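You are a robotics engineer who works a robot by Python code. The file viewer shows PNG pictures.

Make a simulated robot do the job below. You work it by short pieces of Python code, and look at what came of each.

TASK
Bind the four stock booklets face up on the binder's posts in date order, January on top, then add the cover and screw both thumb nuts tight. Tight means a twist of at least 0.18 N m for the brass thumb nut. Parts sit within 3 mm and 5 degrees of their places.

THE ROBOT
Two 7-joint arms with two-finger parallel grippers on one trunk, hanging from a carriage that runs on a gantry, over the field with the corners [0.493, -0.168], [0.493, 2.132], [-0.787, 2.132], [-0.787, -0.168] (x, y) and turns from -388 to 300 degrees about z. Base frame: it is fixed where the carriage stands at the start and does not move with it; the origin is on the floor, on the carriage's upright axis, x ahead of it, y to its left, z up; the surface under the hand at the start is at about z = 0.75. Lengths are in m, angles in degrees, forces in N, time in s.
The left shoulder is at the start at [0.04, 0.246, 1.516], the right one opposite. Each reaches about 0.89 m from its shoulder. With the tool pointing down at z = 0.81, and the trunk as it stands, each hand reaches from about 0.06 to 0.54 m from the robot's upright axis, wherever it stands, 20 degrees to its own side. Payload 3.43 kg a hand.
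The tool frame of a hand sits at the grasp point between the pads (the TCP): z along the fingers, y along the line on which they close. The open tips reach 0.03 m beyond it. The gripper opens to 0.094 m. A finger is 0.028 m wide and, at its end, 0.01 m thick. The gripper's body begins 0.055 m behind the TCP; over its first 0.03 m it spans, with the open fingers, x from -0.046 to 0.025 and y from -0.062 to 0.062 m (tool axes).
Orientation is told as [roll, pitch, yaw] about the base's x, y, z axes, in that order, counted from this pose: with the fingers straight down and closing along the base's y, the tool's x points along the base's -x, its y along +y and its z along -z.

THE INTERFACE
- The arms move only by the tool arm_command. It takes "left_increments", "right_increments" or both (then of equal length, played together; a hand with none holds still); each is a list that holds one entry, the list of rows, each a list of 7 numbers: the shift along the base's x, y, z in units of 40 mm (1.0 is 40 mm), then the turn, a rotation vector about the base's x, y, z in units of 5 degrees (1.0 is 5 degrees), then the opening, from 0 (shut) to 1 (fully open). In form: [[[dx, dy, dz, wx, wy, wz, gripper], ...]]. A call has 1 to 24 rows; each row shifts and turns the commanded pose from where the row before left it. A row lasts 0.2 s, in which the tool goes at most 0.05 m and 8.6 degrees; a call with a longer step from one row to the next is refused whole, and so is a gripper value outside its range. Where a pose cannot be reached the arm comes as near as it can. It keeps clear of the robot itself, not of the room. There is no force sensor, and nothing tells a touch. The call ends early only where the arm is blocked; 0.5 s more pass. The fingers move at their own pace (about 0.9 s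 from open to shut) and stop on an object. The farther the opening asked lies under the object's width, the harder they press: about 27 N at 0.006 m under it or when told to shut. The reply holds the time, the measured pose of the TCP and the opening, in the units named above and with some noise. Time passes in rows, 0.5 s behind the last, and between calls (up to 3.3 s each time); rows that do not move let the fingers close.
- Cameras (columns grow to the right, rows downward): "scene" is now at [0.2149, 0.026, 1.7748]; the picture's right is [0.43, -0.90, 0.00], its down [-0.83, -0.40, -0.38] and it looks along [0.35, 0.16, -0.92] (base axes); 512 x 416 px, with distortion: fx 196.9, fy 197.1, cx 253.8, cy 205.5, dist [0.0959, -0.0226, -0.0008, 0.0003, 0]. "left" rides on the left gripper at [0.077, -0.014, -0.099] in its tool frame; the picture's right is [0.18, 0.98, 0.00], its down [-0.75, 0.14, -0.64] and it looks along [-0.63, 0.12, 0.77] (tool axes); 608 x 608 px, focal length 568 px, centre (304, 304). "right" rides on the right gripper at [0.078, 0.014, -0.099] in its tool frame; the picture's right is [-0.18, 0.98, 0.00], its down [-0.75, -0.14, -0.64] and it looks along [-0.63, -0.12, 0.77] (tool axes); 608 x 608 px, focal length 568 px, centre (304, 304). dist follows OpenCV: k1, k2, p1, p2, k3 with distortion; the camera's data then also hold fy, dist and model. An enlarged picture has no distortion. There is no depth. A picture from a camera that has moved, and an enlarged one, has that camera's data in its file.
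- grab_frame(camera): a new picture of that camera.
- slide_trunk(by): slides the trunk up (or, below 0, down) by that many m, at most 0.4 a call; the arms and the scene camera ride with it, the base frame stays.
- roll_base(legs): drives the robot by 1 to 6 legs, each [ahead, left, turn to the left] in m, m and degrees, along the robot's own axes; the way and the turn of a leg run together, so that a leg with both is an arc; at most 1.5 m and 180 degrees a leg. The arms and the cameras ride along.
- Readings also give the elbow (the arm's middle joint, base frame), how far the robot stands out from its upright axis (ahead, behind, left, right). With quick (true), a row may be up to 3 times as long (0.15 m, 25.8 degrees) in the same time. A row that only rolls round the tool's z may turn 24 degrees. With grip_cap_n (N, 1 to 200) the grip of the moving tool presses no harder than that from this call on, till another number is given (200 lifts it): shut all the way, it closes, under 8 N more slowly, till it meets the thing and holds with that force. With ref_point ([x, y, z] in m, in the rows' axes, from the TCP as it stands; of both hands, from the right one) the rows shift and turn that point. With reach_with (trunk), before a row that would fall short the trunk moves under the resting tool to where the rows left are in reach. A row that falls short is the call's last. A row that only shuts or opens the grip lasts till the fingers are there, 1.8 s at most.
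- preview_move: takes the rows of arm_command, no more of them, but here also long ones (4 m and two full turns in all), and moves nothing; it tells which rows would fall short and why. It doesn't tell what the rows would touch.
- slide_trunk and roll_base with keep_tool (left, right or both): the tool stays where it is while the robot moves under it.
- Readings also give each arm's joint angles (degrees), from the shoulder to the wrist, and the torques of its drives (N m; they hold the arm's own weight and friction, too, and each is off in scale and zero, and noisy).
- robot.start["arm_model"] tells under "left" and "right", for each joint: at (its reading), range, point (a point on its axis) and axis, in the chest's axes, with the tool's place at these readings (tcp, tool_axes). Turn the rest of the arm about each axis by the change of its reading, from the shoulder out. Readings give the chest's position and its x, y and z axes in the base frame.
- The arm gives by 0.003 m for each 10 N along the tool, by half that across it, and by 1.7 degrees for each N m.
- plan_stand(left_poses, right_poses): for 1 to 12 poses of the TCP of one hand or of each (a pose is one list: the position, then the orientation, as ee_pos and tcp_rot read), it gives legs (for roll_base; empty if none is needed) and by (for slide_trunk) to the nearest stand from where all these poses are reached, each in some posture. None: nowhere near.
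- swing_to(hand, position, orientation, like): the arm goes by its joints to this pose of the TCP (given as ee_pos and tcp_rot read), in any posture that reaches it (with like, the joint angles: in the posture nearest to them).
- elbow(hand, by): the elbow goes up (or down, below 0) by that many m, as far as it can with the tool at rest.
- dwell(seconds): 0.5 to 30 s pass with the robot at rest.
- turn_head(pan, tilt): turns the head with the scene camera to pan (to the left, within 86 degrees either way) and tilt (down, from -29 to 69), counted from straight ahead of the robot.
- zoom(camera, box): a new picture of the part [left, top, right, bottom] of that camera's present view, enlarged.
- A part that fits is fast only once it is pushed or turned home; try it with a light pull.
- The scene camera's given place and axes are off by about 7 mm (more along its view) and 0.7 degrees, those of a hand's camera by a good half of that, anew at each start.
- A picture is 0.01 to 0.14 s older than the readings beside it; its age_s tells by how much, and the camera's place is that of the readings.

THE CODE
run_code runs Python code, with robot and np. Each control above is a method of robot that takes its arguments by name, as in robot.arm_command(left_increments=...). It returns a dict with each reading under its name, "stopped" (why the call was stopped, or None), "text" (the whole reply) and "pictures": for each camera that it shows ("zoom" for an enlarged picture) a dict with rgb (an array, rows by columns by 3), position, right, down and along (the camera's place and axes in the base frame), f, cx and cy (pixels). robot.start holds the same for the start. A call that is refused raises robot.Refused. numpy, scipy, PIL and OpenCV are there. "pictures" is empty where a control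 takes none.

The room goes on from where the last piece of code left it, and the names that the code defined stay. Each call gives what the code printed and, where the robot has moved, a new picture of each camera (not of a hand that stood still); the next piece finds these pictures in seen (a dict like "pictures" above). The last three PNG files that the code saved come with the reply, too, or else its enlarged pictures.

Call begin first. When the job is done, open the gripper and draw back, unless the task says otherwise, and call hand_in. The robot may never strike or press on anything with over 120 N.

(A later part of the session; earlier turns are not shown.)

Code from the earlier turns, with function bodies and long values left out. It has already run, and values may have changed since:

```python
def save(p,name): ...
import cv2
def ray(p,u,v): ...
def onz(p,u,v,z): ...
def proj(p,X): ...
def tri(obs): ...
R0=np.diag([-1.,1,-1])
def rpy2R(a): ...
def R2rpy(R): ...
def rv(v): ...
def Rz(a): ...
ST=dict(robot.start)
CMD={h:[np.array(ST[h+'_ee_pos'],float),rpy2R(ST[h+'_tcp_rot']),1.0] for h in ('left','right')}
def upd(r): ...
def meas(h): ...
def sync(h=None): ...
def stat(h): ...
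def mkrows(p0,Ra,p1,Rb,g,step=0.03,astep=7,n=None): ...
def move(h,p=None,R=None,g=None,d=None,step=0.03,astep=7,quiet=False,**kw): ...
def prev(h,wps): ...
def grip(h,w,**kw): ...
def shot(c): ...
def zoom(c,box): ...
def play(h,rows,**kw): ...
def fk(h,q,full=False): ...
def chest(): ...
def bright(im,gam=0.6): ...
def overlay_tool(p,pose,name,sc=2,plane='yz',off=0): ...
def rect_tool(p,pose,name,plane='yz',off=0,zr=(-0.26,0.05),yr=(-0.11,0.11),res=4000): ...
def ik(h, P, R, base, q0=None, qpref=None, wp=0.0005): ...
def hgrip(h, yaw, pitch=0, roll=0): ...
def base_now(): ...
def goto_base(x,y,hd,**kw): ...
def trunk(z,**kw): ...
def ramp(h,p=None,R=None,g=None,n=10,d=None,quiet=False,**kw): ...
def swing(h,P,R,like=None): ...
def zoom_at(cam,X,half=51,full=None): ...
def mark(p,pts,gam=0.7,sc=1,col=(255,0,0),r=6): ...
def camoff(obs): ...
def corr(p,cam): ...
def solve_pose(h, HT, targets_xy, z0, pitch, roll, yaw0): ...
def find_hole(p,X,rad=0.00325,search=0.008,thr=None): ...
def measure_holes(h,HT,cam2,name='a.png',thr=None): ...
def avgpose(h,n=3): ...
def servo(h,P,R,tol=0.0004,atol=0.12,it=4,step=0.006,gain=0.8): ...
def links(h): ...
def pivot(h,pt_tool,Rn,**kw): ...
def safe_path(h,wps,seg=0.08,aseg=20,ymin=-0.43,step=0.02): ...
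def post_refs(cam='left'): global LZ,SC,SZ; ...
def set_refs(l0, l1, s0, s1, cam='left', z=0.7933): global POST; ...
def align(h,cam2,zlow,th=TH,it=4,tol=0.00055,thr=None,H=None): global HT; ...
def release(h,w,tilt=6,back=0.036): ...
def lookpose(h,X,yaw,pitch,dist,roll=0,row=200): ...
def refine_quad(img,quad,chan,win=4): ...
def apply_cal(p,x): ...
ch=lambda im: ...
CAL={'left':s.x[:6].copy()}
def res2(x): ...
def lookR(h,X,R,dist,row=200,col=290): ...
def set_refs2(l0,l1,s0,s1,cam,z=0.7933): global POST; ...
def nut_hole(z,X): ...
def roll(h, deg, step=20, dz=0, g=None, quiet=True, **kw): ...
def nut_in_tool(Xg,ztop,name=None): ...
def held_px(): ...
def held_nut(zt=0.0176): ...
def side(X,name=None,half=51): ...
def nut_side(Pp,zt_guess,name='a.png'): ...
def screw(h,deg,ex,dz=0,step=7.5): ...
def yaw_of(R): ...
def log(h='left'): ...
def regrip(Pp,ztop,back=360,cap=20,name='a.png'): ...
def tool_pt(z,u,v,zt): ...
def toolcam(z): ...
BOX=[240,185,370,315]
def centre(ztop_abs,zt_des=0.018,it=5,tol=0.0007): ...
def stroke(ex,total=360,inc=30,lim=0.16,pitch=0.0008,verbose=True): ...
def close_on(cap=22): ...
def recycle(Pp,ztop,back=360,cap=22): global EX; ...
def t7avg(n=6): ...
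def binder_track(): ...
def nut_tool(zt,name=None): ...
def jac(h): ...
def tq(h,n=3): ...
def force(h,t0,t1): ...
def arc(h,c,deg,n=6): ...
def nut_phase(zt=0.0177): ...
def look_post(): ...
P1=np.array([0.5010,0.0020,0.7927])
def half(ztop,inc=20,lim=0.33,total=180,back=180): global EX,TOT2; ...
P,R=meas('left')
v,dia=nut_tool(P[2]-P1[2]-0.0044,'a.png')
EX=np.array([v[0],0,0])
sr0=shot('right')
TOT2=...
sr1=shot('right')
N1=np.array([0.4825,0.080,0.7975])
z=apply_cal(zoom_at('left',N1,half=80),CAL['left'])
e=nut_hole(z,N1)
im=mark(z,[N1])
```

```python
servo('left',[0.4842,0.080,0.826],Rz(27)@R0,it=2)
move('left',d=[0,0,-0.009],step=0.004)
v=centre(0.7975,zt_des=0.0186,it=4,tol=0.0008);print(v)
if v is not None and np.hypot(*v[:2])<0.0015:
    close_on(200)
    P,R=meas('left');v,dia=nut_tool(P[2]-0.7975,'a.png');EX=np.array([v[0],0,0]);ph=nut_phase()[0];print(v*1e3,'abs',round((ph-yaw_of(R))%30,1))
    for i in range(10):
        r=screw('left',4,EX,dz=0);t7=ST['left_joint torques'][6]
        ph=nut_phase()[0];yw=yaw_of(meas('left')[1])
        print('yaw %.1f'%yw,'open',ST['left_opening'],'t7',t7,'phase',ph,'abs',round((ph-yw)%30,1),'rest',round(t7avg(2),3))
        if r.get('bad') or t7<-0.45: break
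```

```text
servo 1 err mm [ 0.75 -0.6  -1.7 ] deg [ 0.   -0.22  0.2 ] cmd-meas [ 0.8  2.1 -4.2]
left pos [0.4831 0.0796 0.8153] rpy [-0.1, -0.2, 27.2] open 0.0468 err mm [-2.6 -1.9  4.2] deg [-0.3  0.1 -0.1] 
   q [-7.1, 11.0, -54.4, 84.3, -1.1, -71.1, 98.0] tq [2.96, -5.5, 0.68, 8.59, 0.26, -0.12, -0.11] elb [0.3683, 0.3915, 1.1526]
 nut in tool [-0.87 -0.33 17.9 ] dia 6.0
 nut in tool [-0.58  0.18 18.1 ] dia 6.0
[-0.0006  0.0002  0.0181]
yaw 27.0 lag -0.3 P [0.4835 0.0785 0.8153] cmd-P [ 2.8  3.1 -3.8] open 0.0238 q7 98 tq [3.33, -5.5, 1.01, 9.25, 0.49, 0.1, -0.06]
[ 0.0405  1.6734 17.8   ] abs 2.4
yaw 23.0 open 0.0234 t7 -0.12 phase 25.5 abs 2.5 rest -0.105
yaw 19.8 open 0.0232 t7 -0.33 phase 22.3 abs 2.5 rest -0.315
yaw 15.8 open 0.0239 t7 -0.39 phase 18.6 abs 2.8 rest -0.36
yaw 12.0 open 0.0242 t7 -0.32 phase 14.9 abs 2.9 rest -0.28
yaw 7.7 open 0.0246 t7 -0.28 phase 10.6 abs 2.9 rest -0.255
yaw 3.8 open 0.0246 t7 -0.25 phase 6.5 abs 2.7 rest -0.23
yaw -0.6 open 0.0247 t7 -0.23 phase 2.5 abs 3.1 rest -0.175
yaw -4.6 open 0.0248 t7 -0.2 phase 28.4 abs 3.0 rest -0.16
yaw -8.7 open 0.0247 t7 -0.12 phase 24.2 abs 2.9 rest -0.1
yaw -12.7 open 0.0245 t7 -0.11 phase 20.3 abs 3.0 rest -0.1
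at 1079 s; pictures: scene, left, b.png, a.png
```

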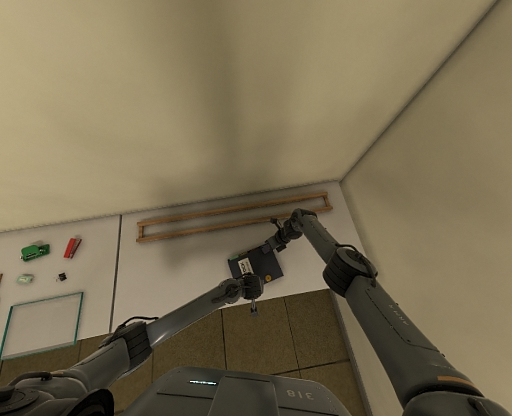

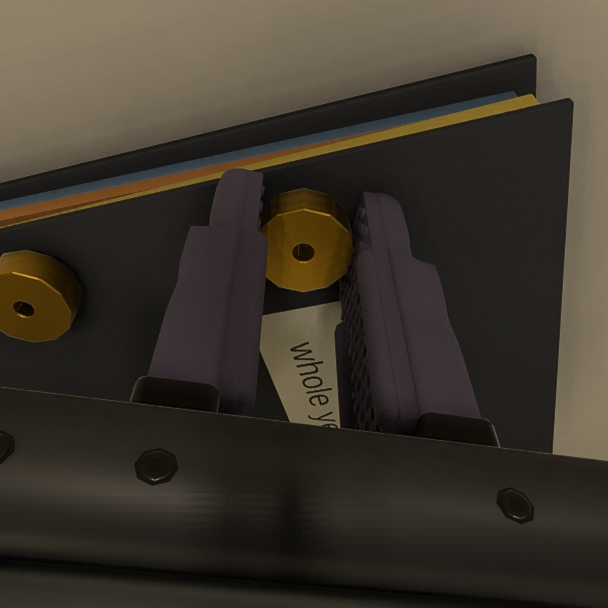

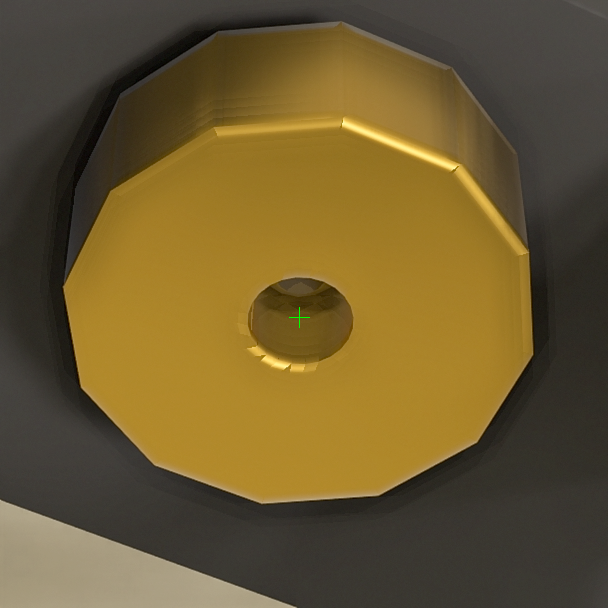

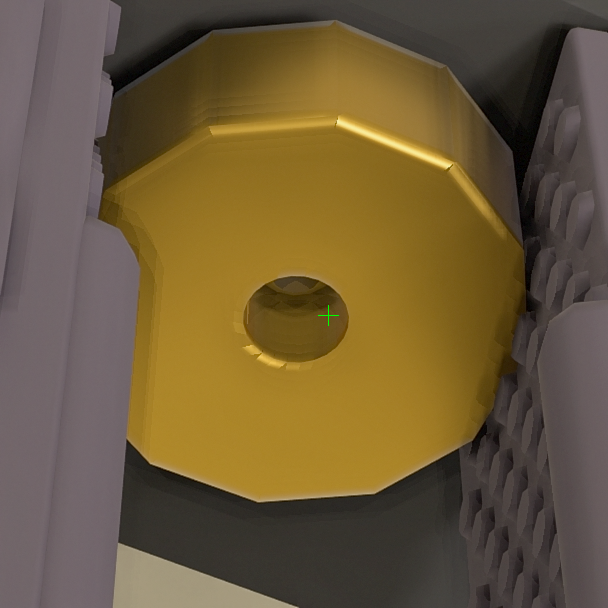

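```python
move('left',g=0.55,quiet=True);upd(robot.dwell(seconds=0.5))
move('left',d=[0,0,0.05],step=0.015,quiet=True)
move('right',d=[0,0,0.03],step=0.008,quiet=True)
Rr=hgrip('right',80,30);Pr=lookR('right',[0.575,0.0,0.77],Rr,0.36,row=170)
print(Pr,prev('right',[(CMD['right'][0]+[0,-0.10,0.04],CMD['right'][1]),(Pr,Rr)])['text'])
ok=safe_path('right',[(CMD['right'][0]+[0,-0.10,0.04],CMD['right'][1]),(Pr,Rr)])
move('right',g=1.0,quiet=True)
Rl=Rz(13)@R0;Pl=lookR('left',[0.55,0.06,0.783],Rl,0.40,row=180);print(Pl)
move('left',p=Pl,R=Rl,g=1.0,step=0.025)
sl=shot('left');sr=shot('right');save(bright(sl['rgb'],0.7),'a.png');save(bright(sr['rgb'],0.7),'b.png')
```

```text
every row is in reach
[ 0.6179 -0.2161  0.8599] every row is in reach
right pos [ 0.615  -0.2173  0.8624] rpy [-60.1, -0.1, 170.0] open 0.0 err mm [-2.9 -1.2  2.5] deg [ 0.1  0.1 -0. ] 
   q [41.7, 22.1, -93.5, 17.9, -51.0, 64.9, -101.8] tq [14.52, 4.79, 3.0, -1.77, -0.49, 0.72, 0.2] elb [0.4364, -0.2792, 1.2437]
[0.4489 0.0249 1.0385]
left pos [0.4474 0.0246 1.0432] rpy [-0.1, -0.1, 12.6] open 0.0941 err mm [-1.5 -0.3  4.7] deg [-0.1 -0.1 -0.4] 
   q [-8.8, 5.3, -56.9, 117.4, -14.0, -108.5, 97.5] tq [2.16, -8.2, -0.49, 8.95, 0.37, -0.13, -0.08] elb [0.347, 0.3628, 1.1488]
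at 1091 s; pictures: scene, right, left, a.png, b.png
```

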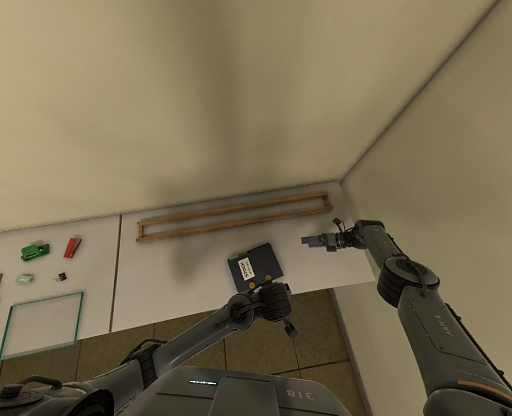

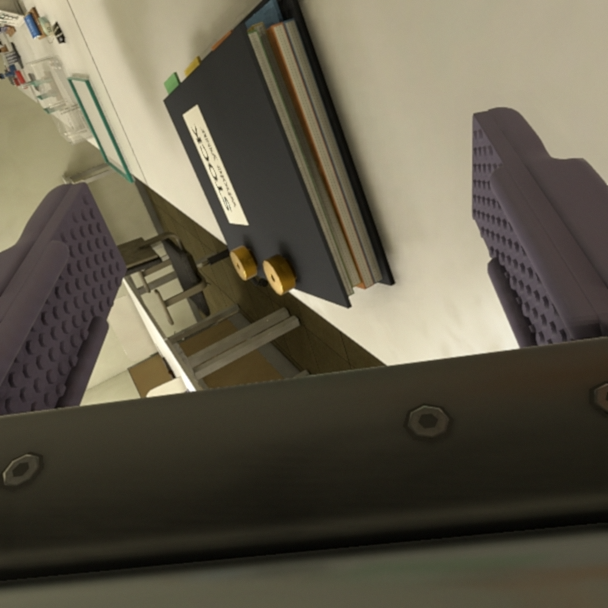

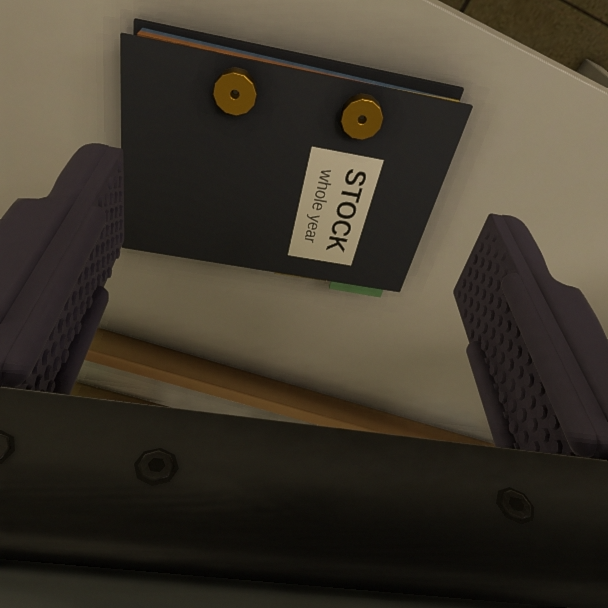

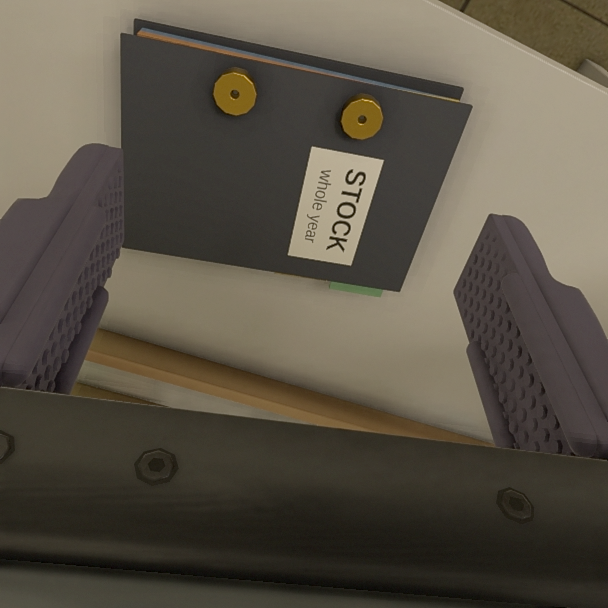

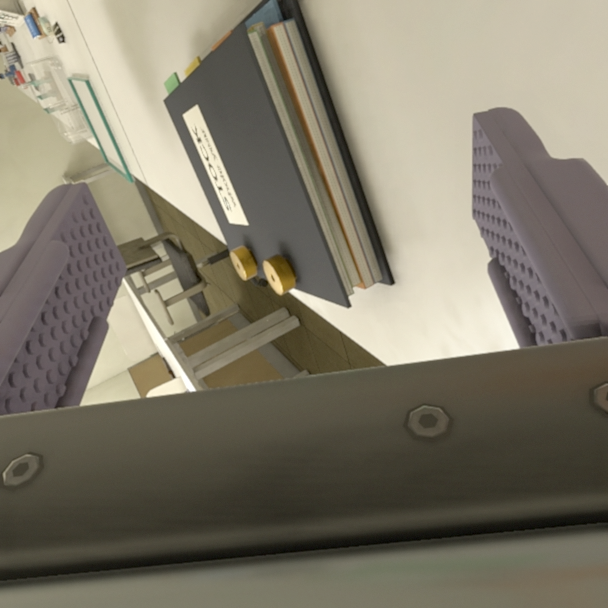

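```python
za=zoom('right',[220,0,340,120]);zb=zoom('right',[295,210,415,330]);zc=zoom('left',[100,0,500,400])
save(bright(za['rgb'],0.7),'a.png');save(bright(zb['rgb'],0.7),'b.png');save(bright(zc['rgb'],0.6),'c.png')
```

```text
at 1091 s; pictures: a.png, b.png, c.png
```

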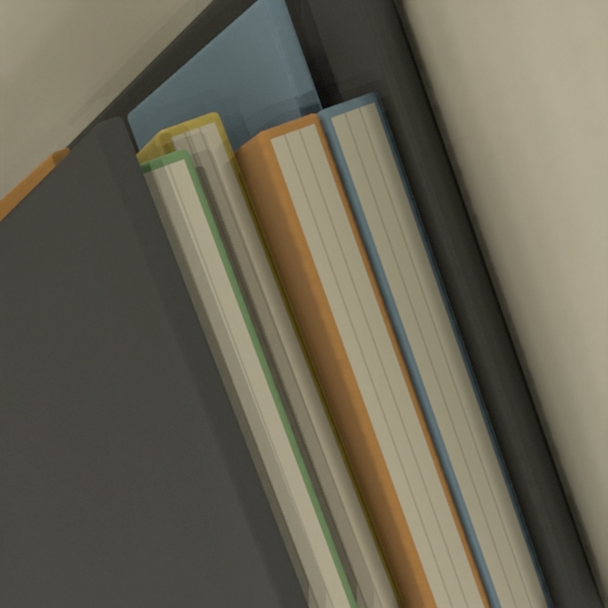

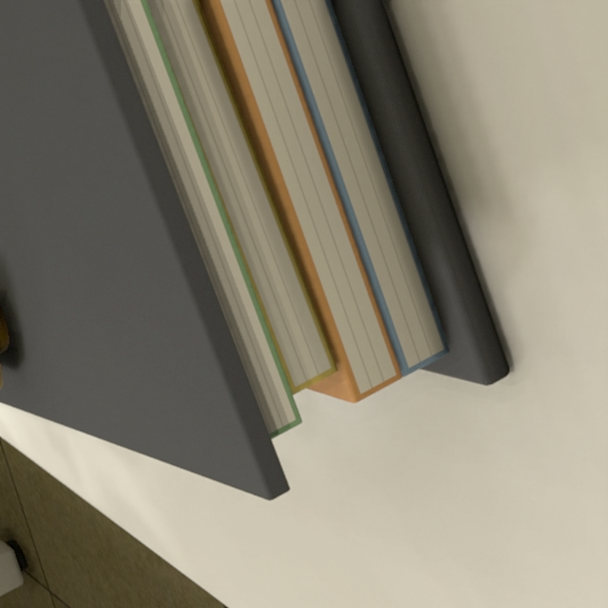

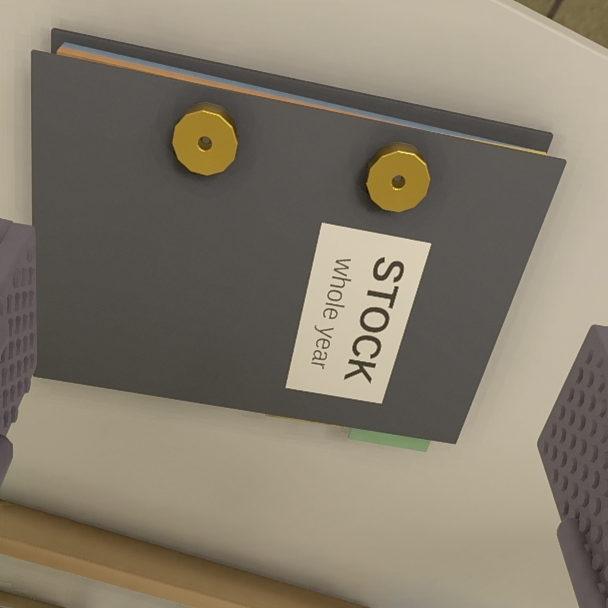

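```python
zl=apply_cal(zc,CAL['left'])
n2=onz(zl,205,143,0.7972);n1=onz(zl,398.5,182,0.7972);dv=n1-n2;print('nuts',n1,n2,np.linalg.norm(dv),np.degrees(np.arctan2(dv[1],dv[0])))
wv=-dv/np.linalg.norm(dv);uv=np.array([-wv[1],wv[0],0]);O=(n1+n2)/2
loc=lambda X:np.round([(X-O)@uv*1e3,(X-O)@wv*1e3],1)
print('cover',[loc(onz(zl,*p,0.7835)) for p in [(31,51),(566,160),(456,443)]])
print('board',[loc(onz(zl,*p,0.754)) for p in [(52,29),(552,134)]])
a_=corr(za,'right');b_=corr(zb,'right')
zs={'board':0.754,'blue':0.754,'orange':0.7608,'yellow':0.7675,'green':0.7743,'cover':0.7835}
pa={'blue':(378,95),'orange':(318,114),'yellow':(220,113),'green':(190,151),'cover':(100,120)}
pb={'board':(488,384),'blue':(448,352),'orange':(401,377),'yellow':(337,372),'green':(301,422),'cover':(270,499)}
for k in pb:
    B=onz(b_,*pb[k],zs[k]);
    if k in pa:
        A=onz(a_,*pa[k],zs[k]);d=A-B;print(k,loc(B),loc(A),'len %.1f ang %.2f'%(np.linalg.norm(d)*1e3,np.degrees(np.arctan2(d@wv,d@uv))))
    else: print(k,loc(B))
```

```text
nuts [0.4855 0.0793 0.7972] [0.5016 0.0008 0.7972] 0.08014962188090087 101.62776364298337
cover [array([-16.8, 111.5]), array([ -18.2, -109.3]), array([ 137.7, -110.8])]
board [array([-18. , 110.1]), array([ -18.8, -109.5])]
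board [-16.  111.4]
blue [-12.9 104.3] [133.6 106. ] len 146.5 ang 0.65
orange [-12.8 104.6] [133.8 106. ] len 146.6 ang 0.54
yellow [ -9.1 103.3] [137.7  98.9] len 146.9 ang -1.70
green [-12.  104.5] [134.7 104.6] len 146.6 ang 0.06
cover [-16.  110.6] [139.2 108.7] len 155.2 ang -0.69
at 1091 s; pictures: none, as the robot has not moved
```

```python
yawb=np.degrees(np.arctan2(uv[1],uv[0]));print(yawb,O)
Rs=Rz(yawb)@rv([0,-32,0])@R0
Xs=O-0.014*uv;Xs[2]=0.768
Ps=lookR('left',Xs,Rs,0.30,row=90,col=320);print(Ps,Rs[:,2])
print(prev('left',[(Ps,Rs)])['text'])
print({k:v for k,v in ST.items() if 'stand' in k or 'chest' in k})
```

```text
11.62776364298336 [0.4936 0.0401 0.7972]
[0.3712 0.0021 0.9141] [ 0.519   0.1068 -0.848 ]
every row is in reach
every row is in reach
{'stands out': [0.523, 0.094, 0.332, 0.457], 'chest position': [0.2801, 0.1204, 1.489], 'chest axes': [[0.967, -0.2549, -0.0001], [0.2549, 0.967, 0.0001], [0.0, -0.0001, 1.0]]}
at 1091 s; pictures: scene
```

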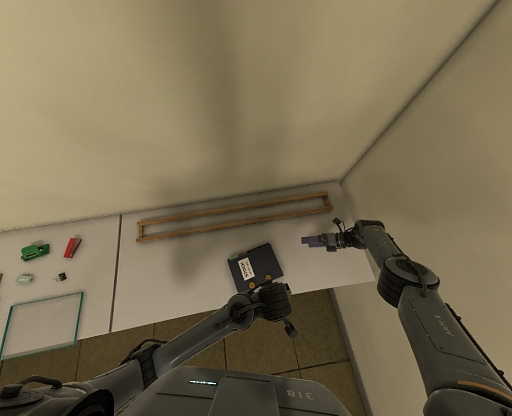

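```python
safe_path('left',[(Ps,Rs)])
upd(robot.dwell(seconds=0.5))
sl=apply_cal(shot('left'),CAL['left'])
def Wp(u,w,z): X=O+u*uv+w*wv;X[2]=z;return X
zs1=apply_cal(zoom_at('left',Wp(-0.014,0.104,0.768),half=51),CAL['left']);zs2=apply_cal(zoom_at('left',Wp(-0.014,-0.104,0.768),half=51),CAL['left'])
save(bright(zs1['rgb'],0.65),'a.png');save(bright(zs2['rgb'],0.65),'b.png')
```

```text
left pos [0.3709 0.0013 0.9183] rpy [0.3, -32.1, 11.2] open 0.0941 err mm [-0.3 -0.8  4.2] deg [ 0.3 -0.  -0.3] 
   q [19.3, -3.9, -109.8, 84.2, -12.9, -104.3, 146.3] tq [2.79, -11.34, 3.89, 8.66, 0.54, -0.39, -0.11] elb [0.4672, 0.2719, 1.1658]
at 1094 s; pictures: scene, left, a.png, b.png
```

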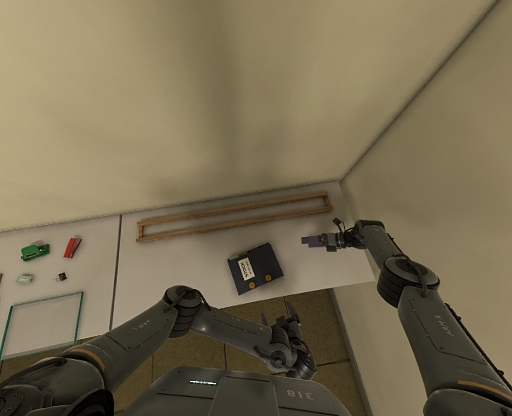

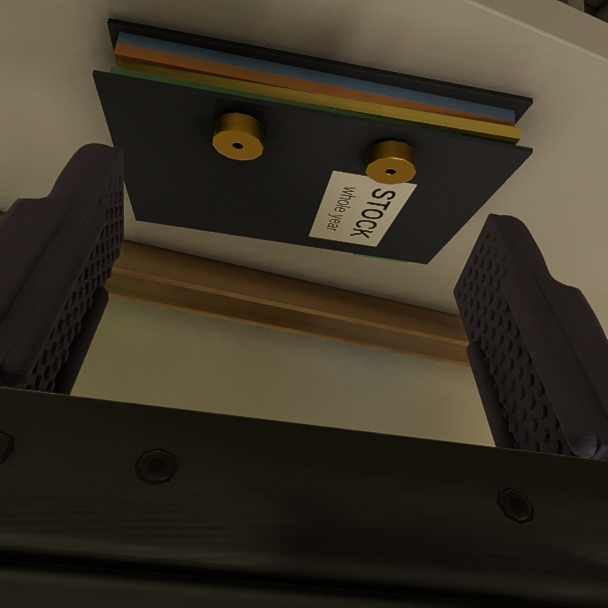

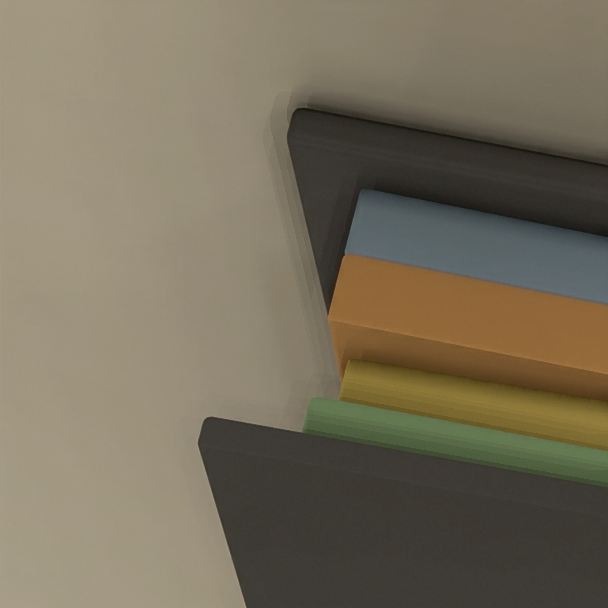

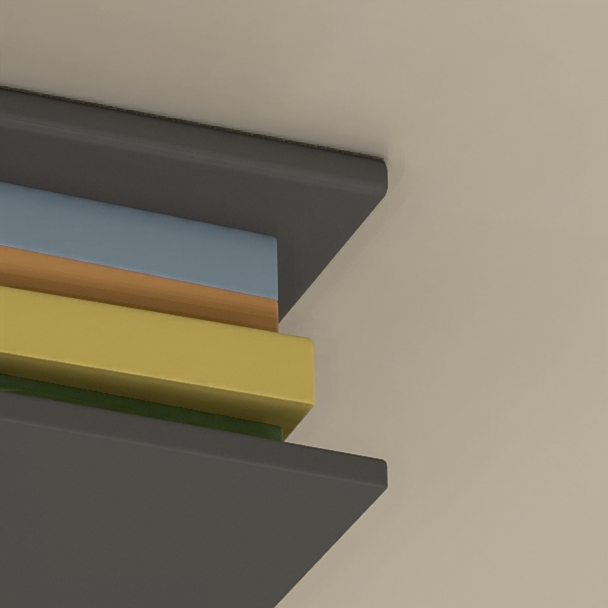

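```python
L={'board':((286,138),(388,193),0.7535),'blue':((361,189),(277,236),0.7535),'blue_t':((345,253),(278,299),0.7603),'yellow':((348,360),(313,337),0.7670),'green':((310,398),(282,427),0.7738),'cover':((198,443),(387,488),0.7835)}
A0=onz(zs1,*L['board'][0],0.7535);B0=onz(zs2,*L['board'][1],0.7535);w0=(A0-B0)/np.linalg.norm(A0-B0);u0=np.array([-w0[1],w0[0],0]);M0=(A0+B0)/2
for k,(a,b,zz_) in L.items():
    A=onz(zs1,*a,zz_);B=onz(zs2,*b,zz_);d=A-B;M=(A+B)/2-M0;th=-np.arctan2(d@u0,d@w0);hw=0.078 if k in('board','cover') else 0.074
    C=np.array([M@u0+hw*np.cos(th)-0.078,M@w0+hw*np.sin(th)])
    print(k,'len %.1f'%(np.linalg.norm(d)*1e3),'spine mid u %.2f w %.2f'%(M@u0*1e3,M@w0*1e3),'ang %.2f'%np.degrees(th),'centre',np.round(C*1e3,2))
for n_,X in (('n1',[389.5,171.5]),('n2',[237,145])):
    Y=onz(sl,*X,0.7972)-M0;print(n_,round(Y@u0*1e3,1),round(Y@w0*1e3,1))
```

```text
board len 221.9 spine mid u 0.00 w 0.00 ang 0.00 centre [0. 0.]
blue len 210.2 spine mid u 6.09 w 0.46 ang 1.04 centre [2.08 1.8 ]
blue_t len 210.2 spine mid u 6.04 w 0.48 ang 1.10 centre [2.02 1.9 ]
yellow len 210.3 spine mid u 6.33 w -0.42 ang -1.25 centre [ 2.31 -2.04]
green len 210.7 spine mid u 6.87 w 0.66 ang 0.72 centre [2.86 1.6 ]
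cover len 222.4 spine mid u 1.06 w 0.82 ang 0.09 centre [1.06 0.94]
n1 19.0 -39.4
n2 18.2 41.1
at 1094 s; pictures: none, as the robot has not moved
```

```python
Rl=Rz(0)@R0
print(prev('left',[([0.42,0.20,1.02],Rl)])['text'])
safe_path('left',[([0.40,0.06,1.0],Rz(8)@rv([0,-15,0])@R0),([0.43,0.22,1.02],Rl)])
tgt=np.array([0.53,-0.22,1.0]);Rt=hgrip('right',70,45)
print(prev('right',[(tgt,Rt)])['text'])
safe_path('right',[(tgt,Rt)])
upd(robot.dwell(seconds=3))
zf=zoom('scene',[200,210,310,300]);save(bright(zf['rgb'],0.7),'a.png')
```

```text
every row is in reach
every row is in reach
left pos [0.4276 0.2169 1.0245] rpy [-0.3, 0.0, -0.3] open 0.0941 err mm [-2.4 -3.1  4.5] deg [-0.3  0.  -0.3] 
   q [-30.8, 36.9, -45.3, 138.7, 1.1, -92.0, 69.2] tq [-1.01, 3.75, -0.1, 9.11, 0.3, -0.16, -0.04] elb [0.3059, 0.5597, 1.2352]
every row is in reach
every row is in reach
right pos [ 0.5286 -0.2203  1.0004] rpy [-45.2, 0.2, 160.1] open 0.0942 err mm [-1.4 -0.3  0.4] deg [ 0.1 -0.3  0.1] 
   q [5.0, 65.6, -40.3, 103.0, -46.7, 11.8, -72.7] tq [7.62, 11.39, 7.14, 3.27, 0.25, 0.66, 0.19] elb [0.2186, -0.429, 1.3325]
at 1106 s; pictures: scene, right, left, a.png
```

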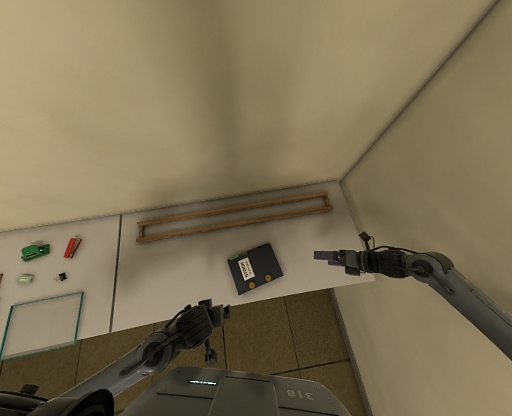

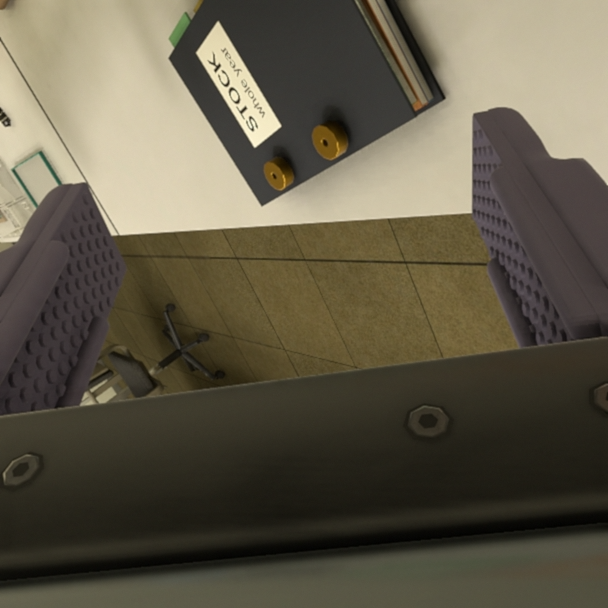

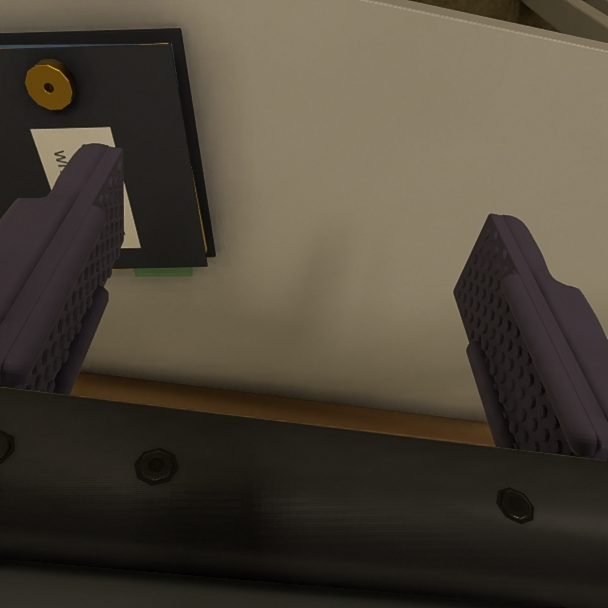

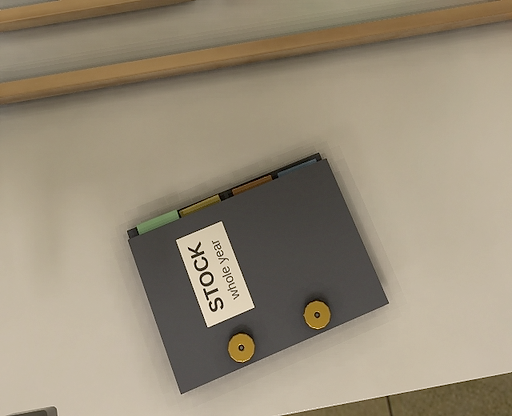

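```python
move('right',d=[0.03,0.035,-0.035],step=0.012)
print(ST['stands out'])
```

```text
right pos [ 0.5578 -0.1848  0.9671] rpy [-45.3, 0.0, 160.1] open 0.0942 err mm [-2.2  0.2  2.1] deg [ 0.3 -0.1  0.1] 
   q [9.9, 56.1, -44.2, 96.1, -48.5, 7.1, -75.4] tq [7.98, 10.12, 7.42, 4.67, 0.33, 0.52, 0.29] elb [0.2453, -0.4019, 1.2913]
[0.442, 0.161, 0.513, 0.597]
at 1107 s; pictures: scene, right
```

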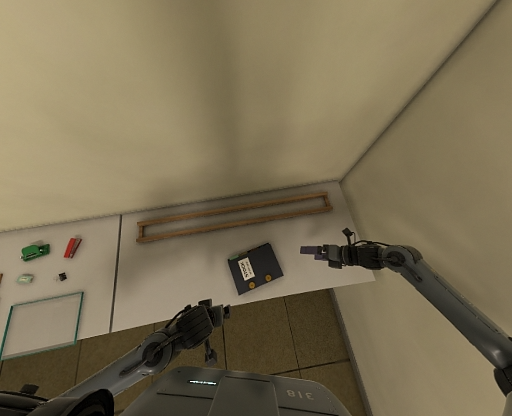

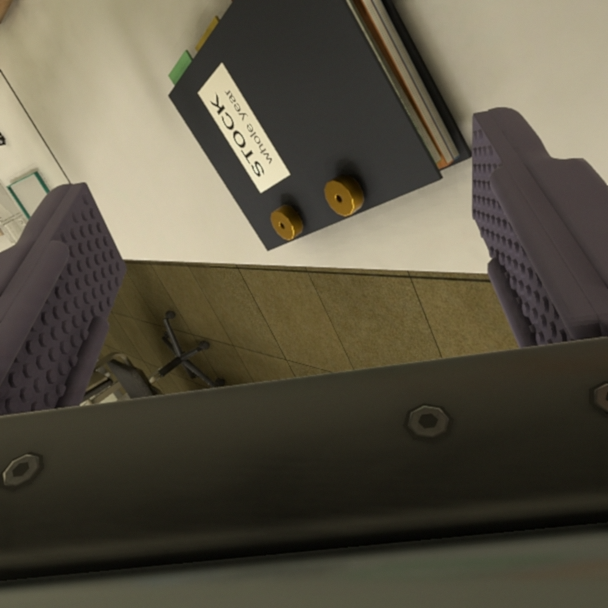

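Request:
hand_in()

```text
Handed in.
```

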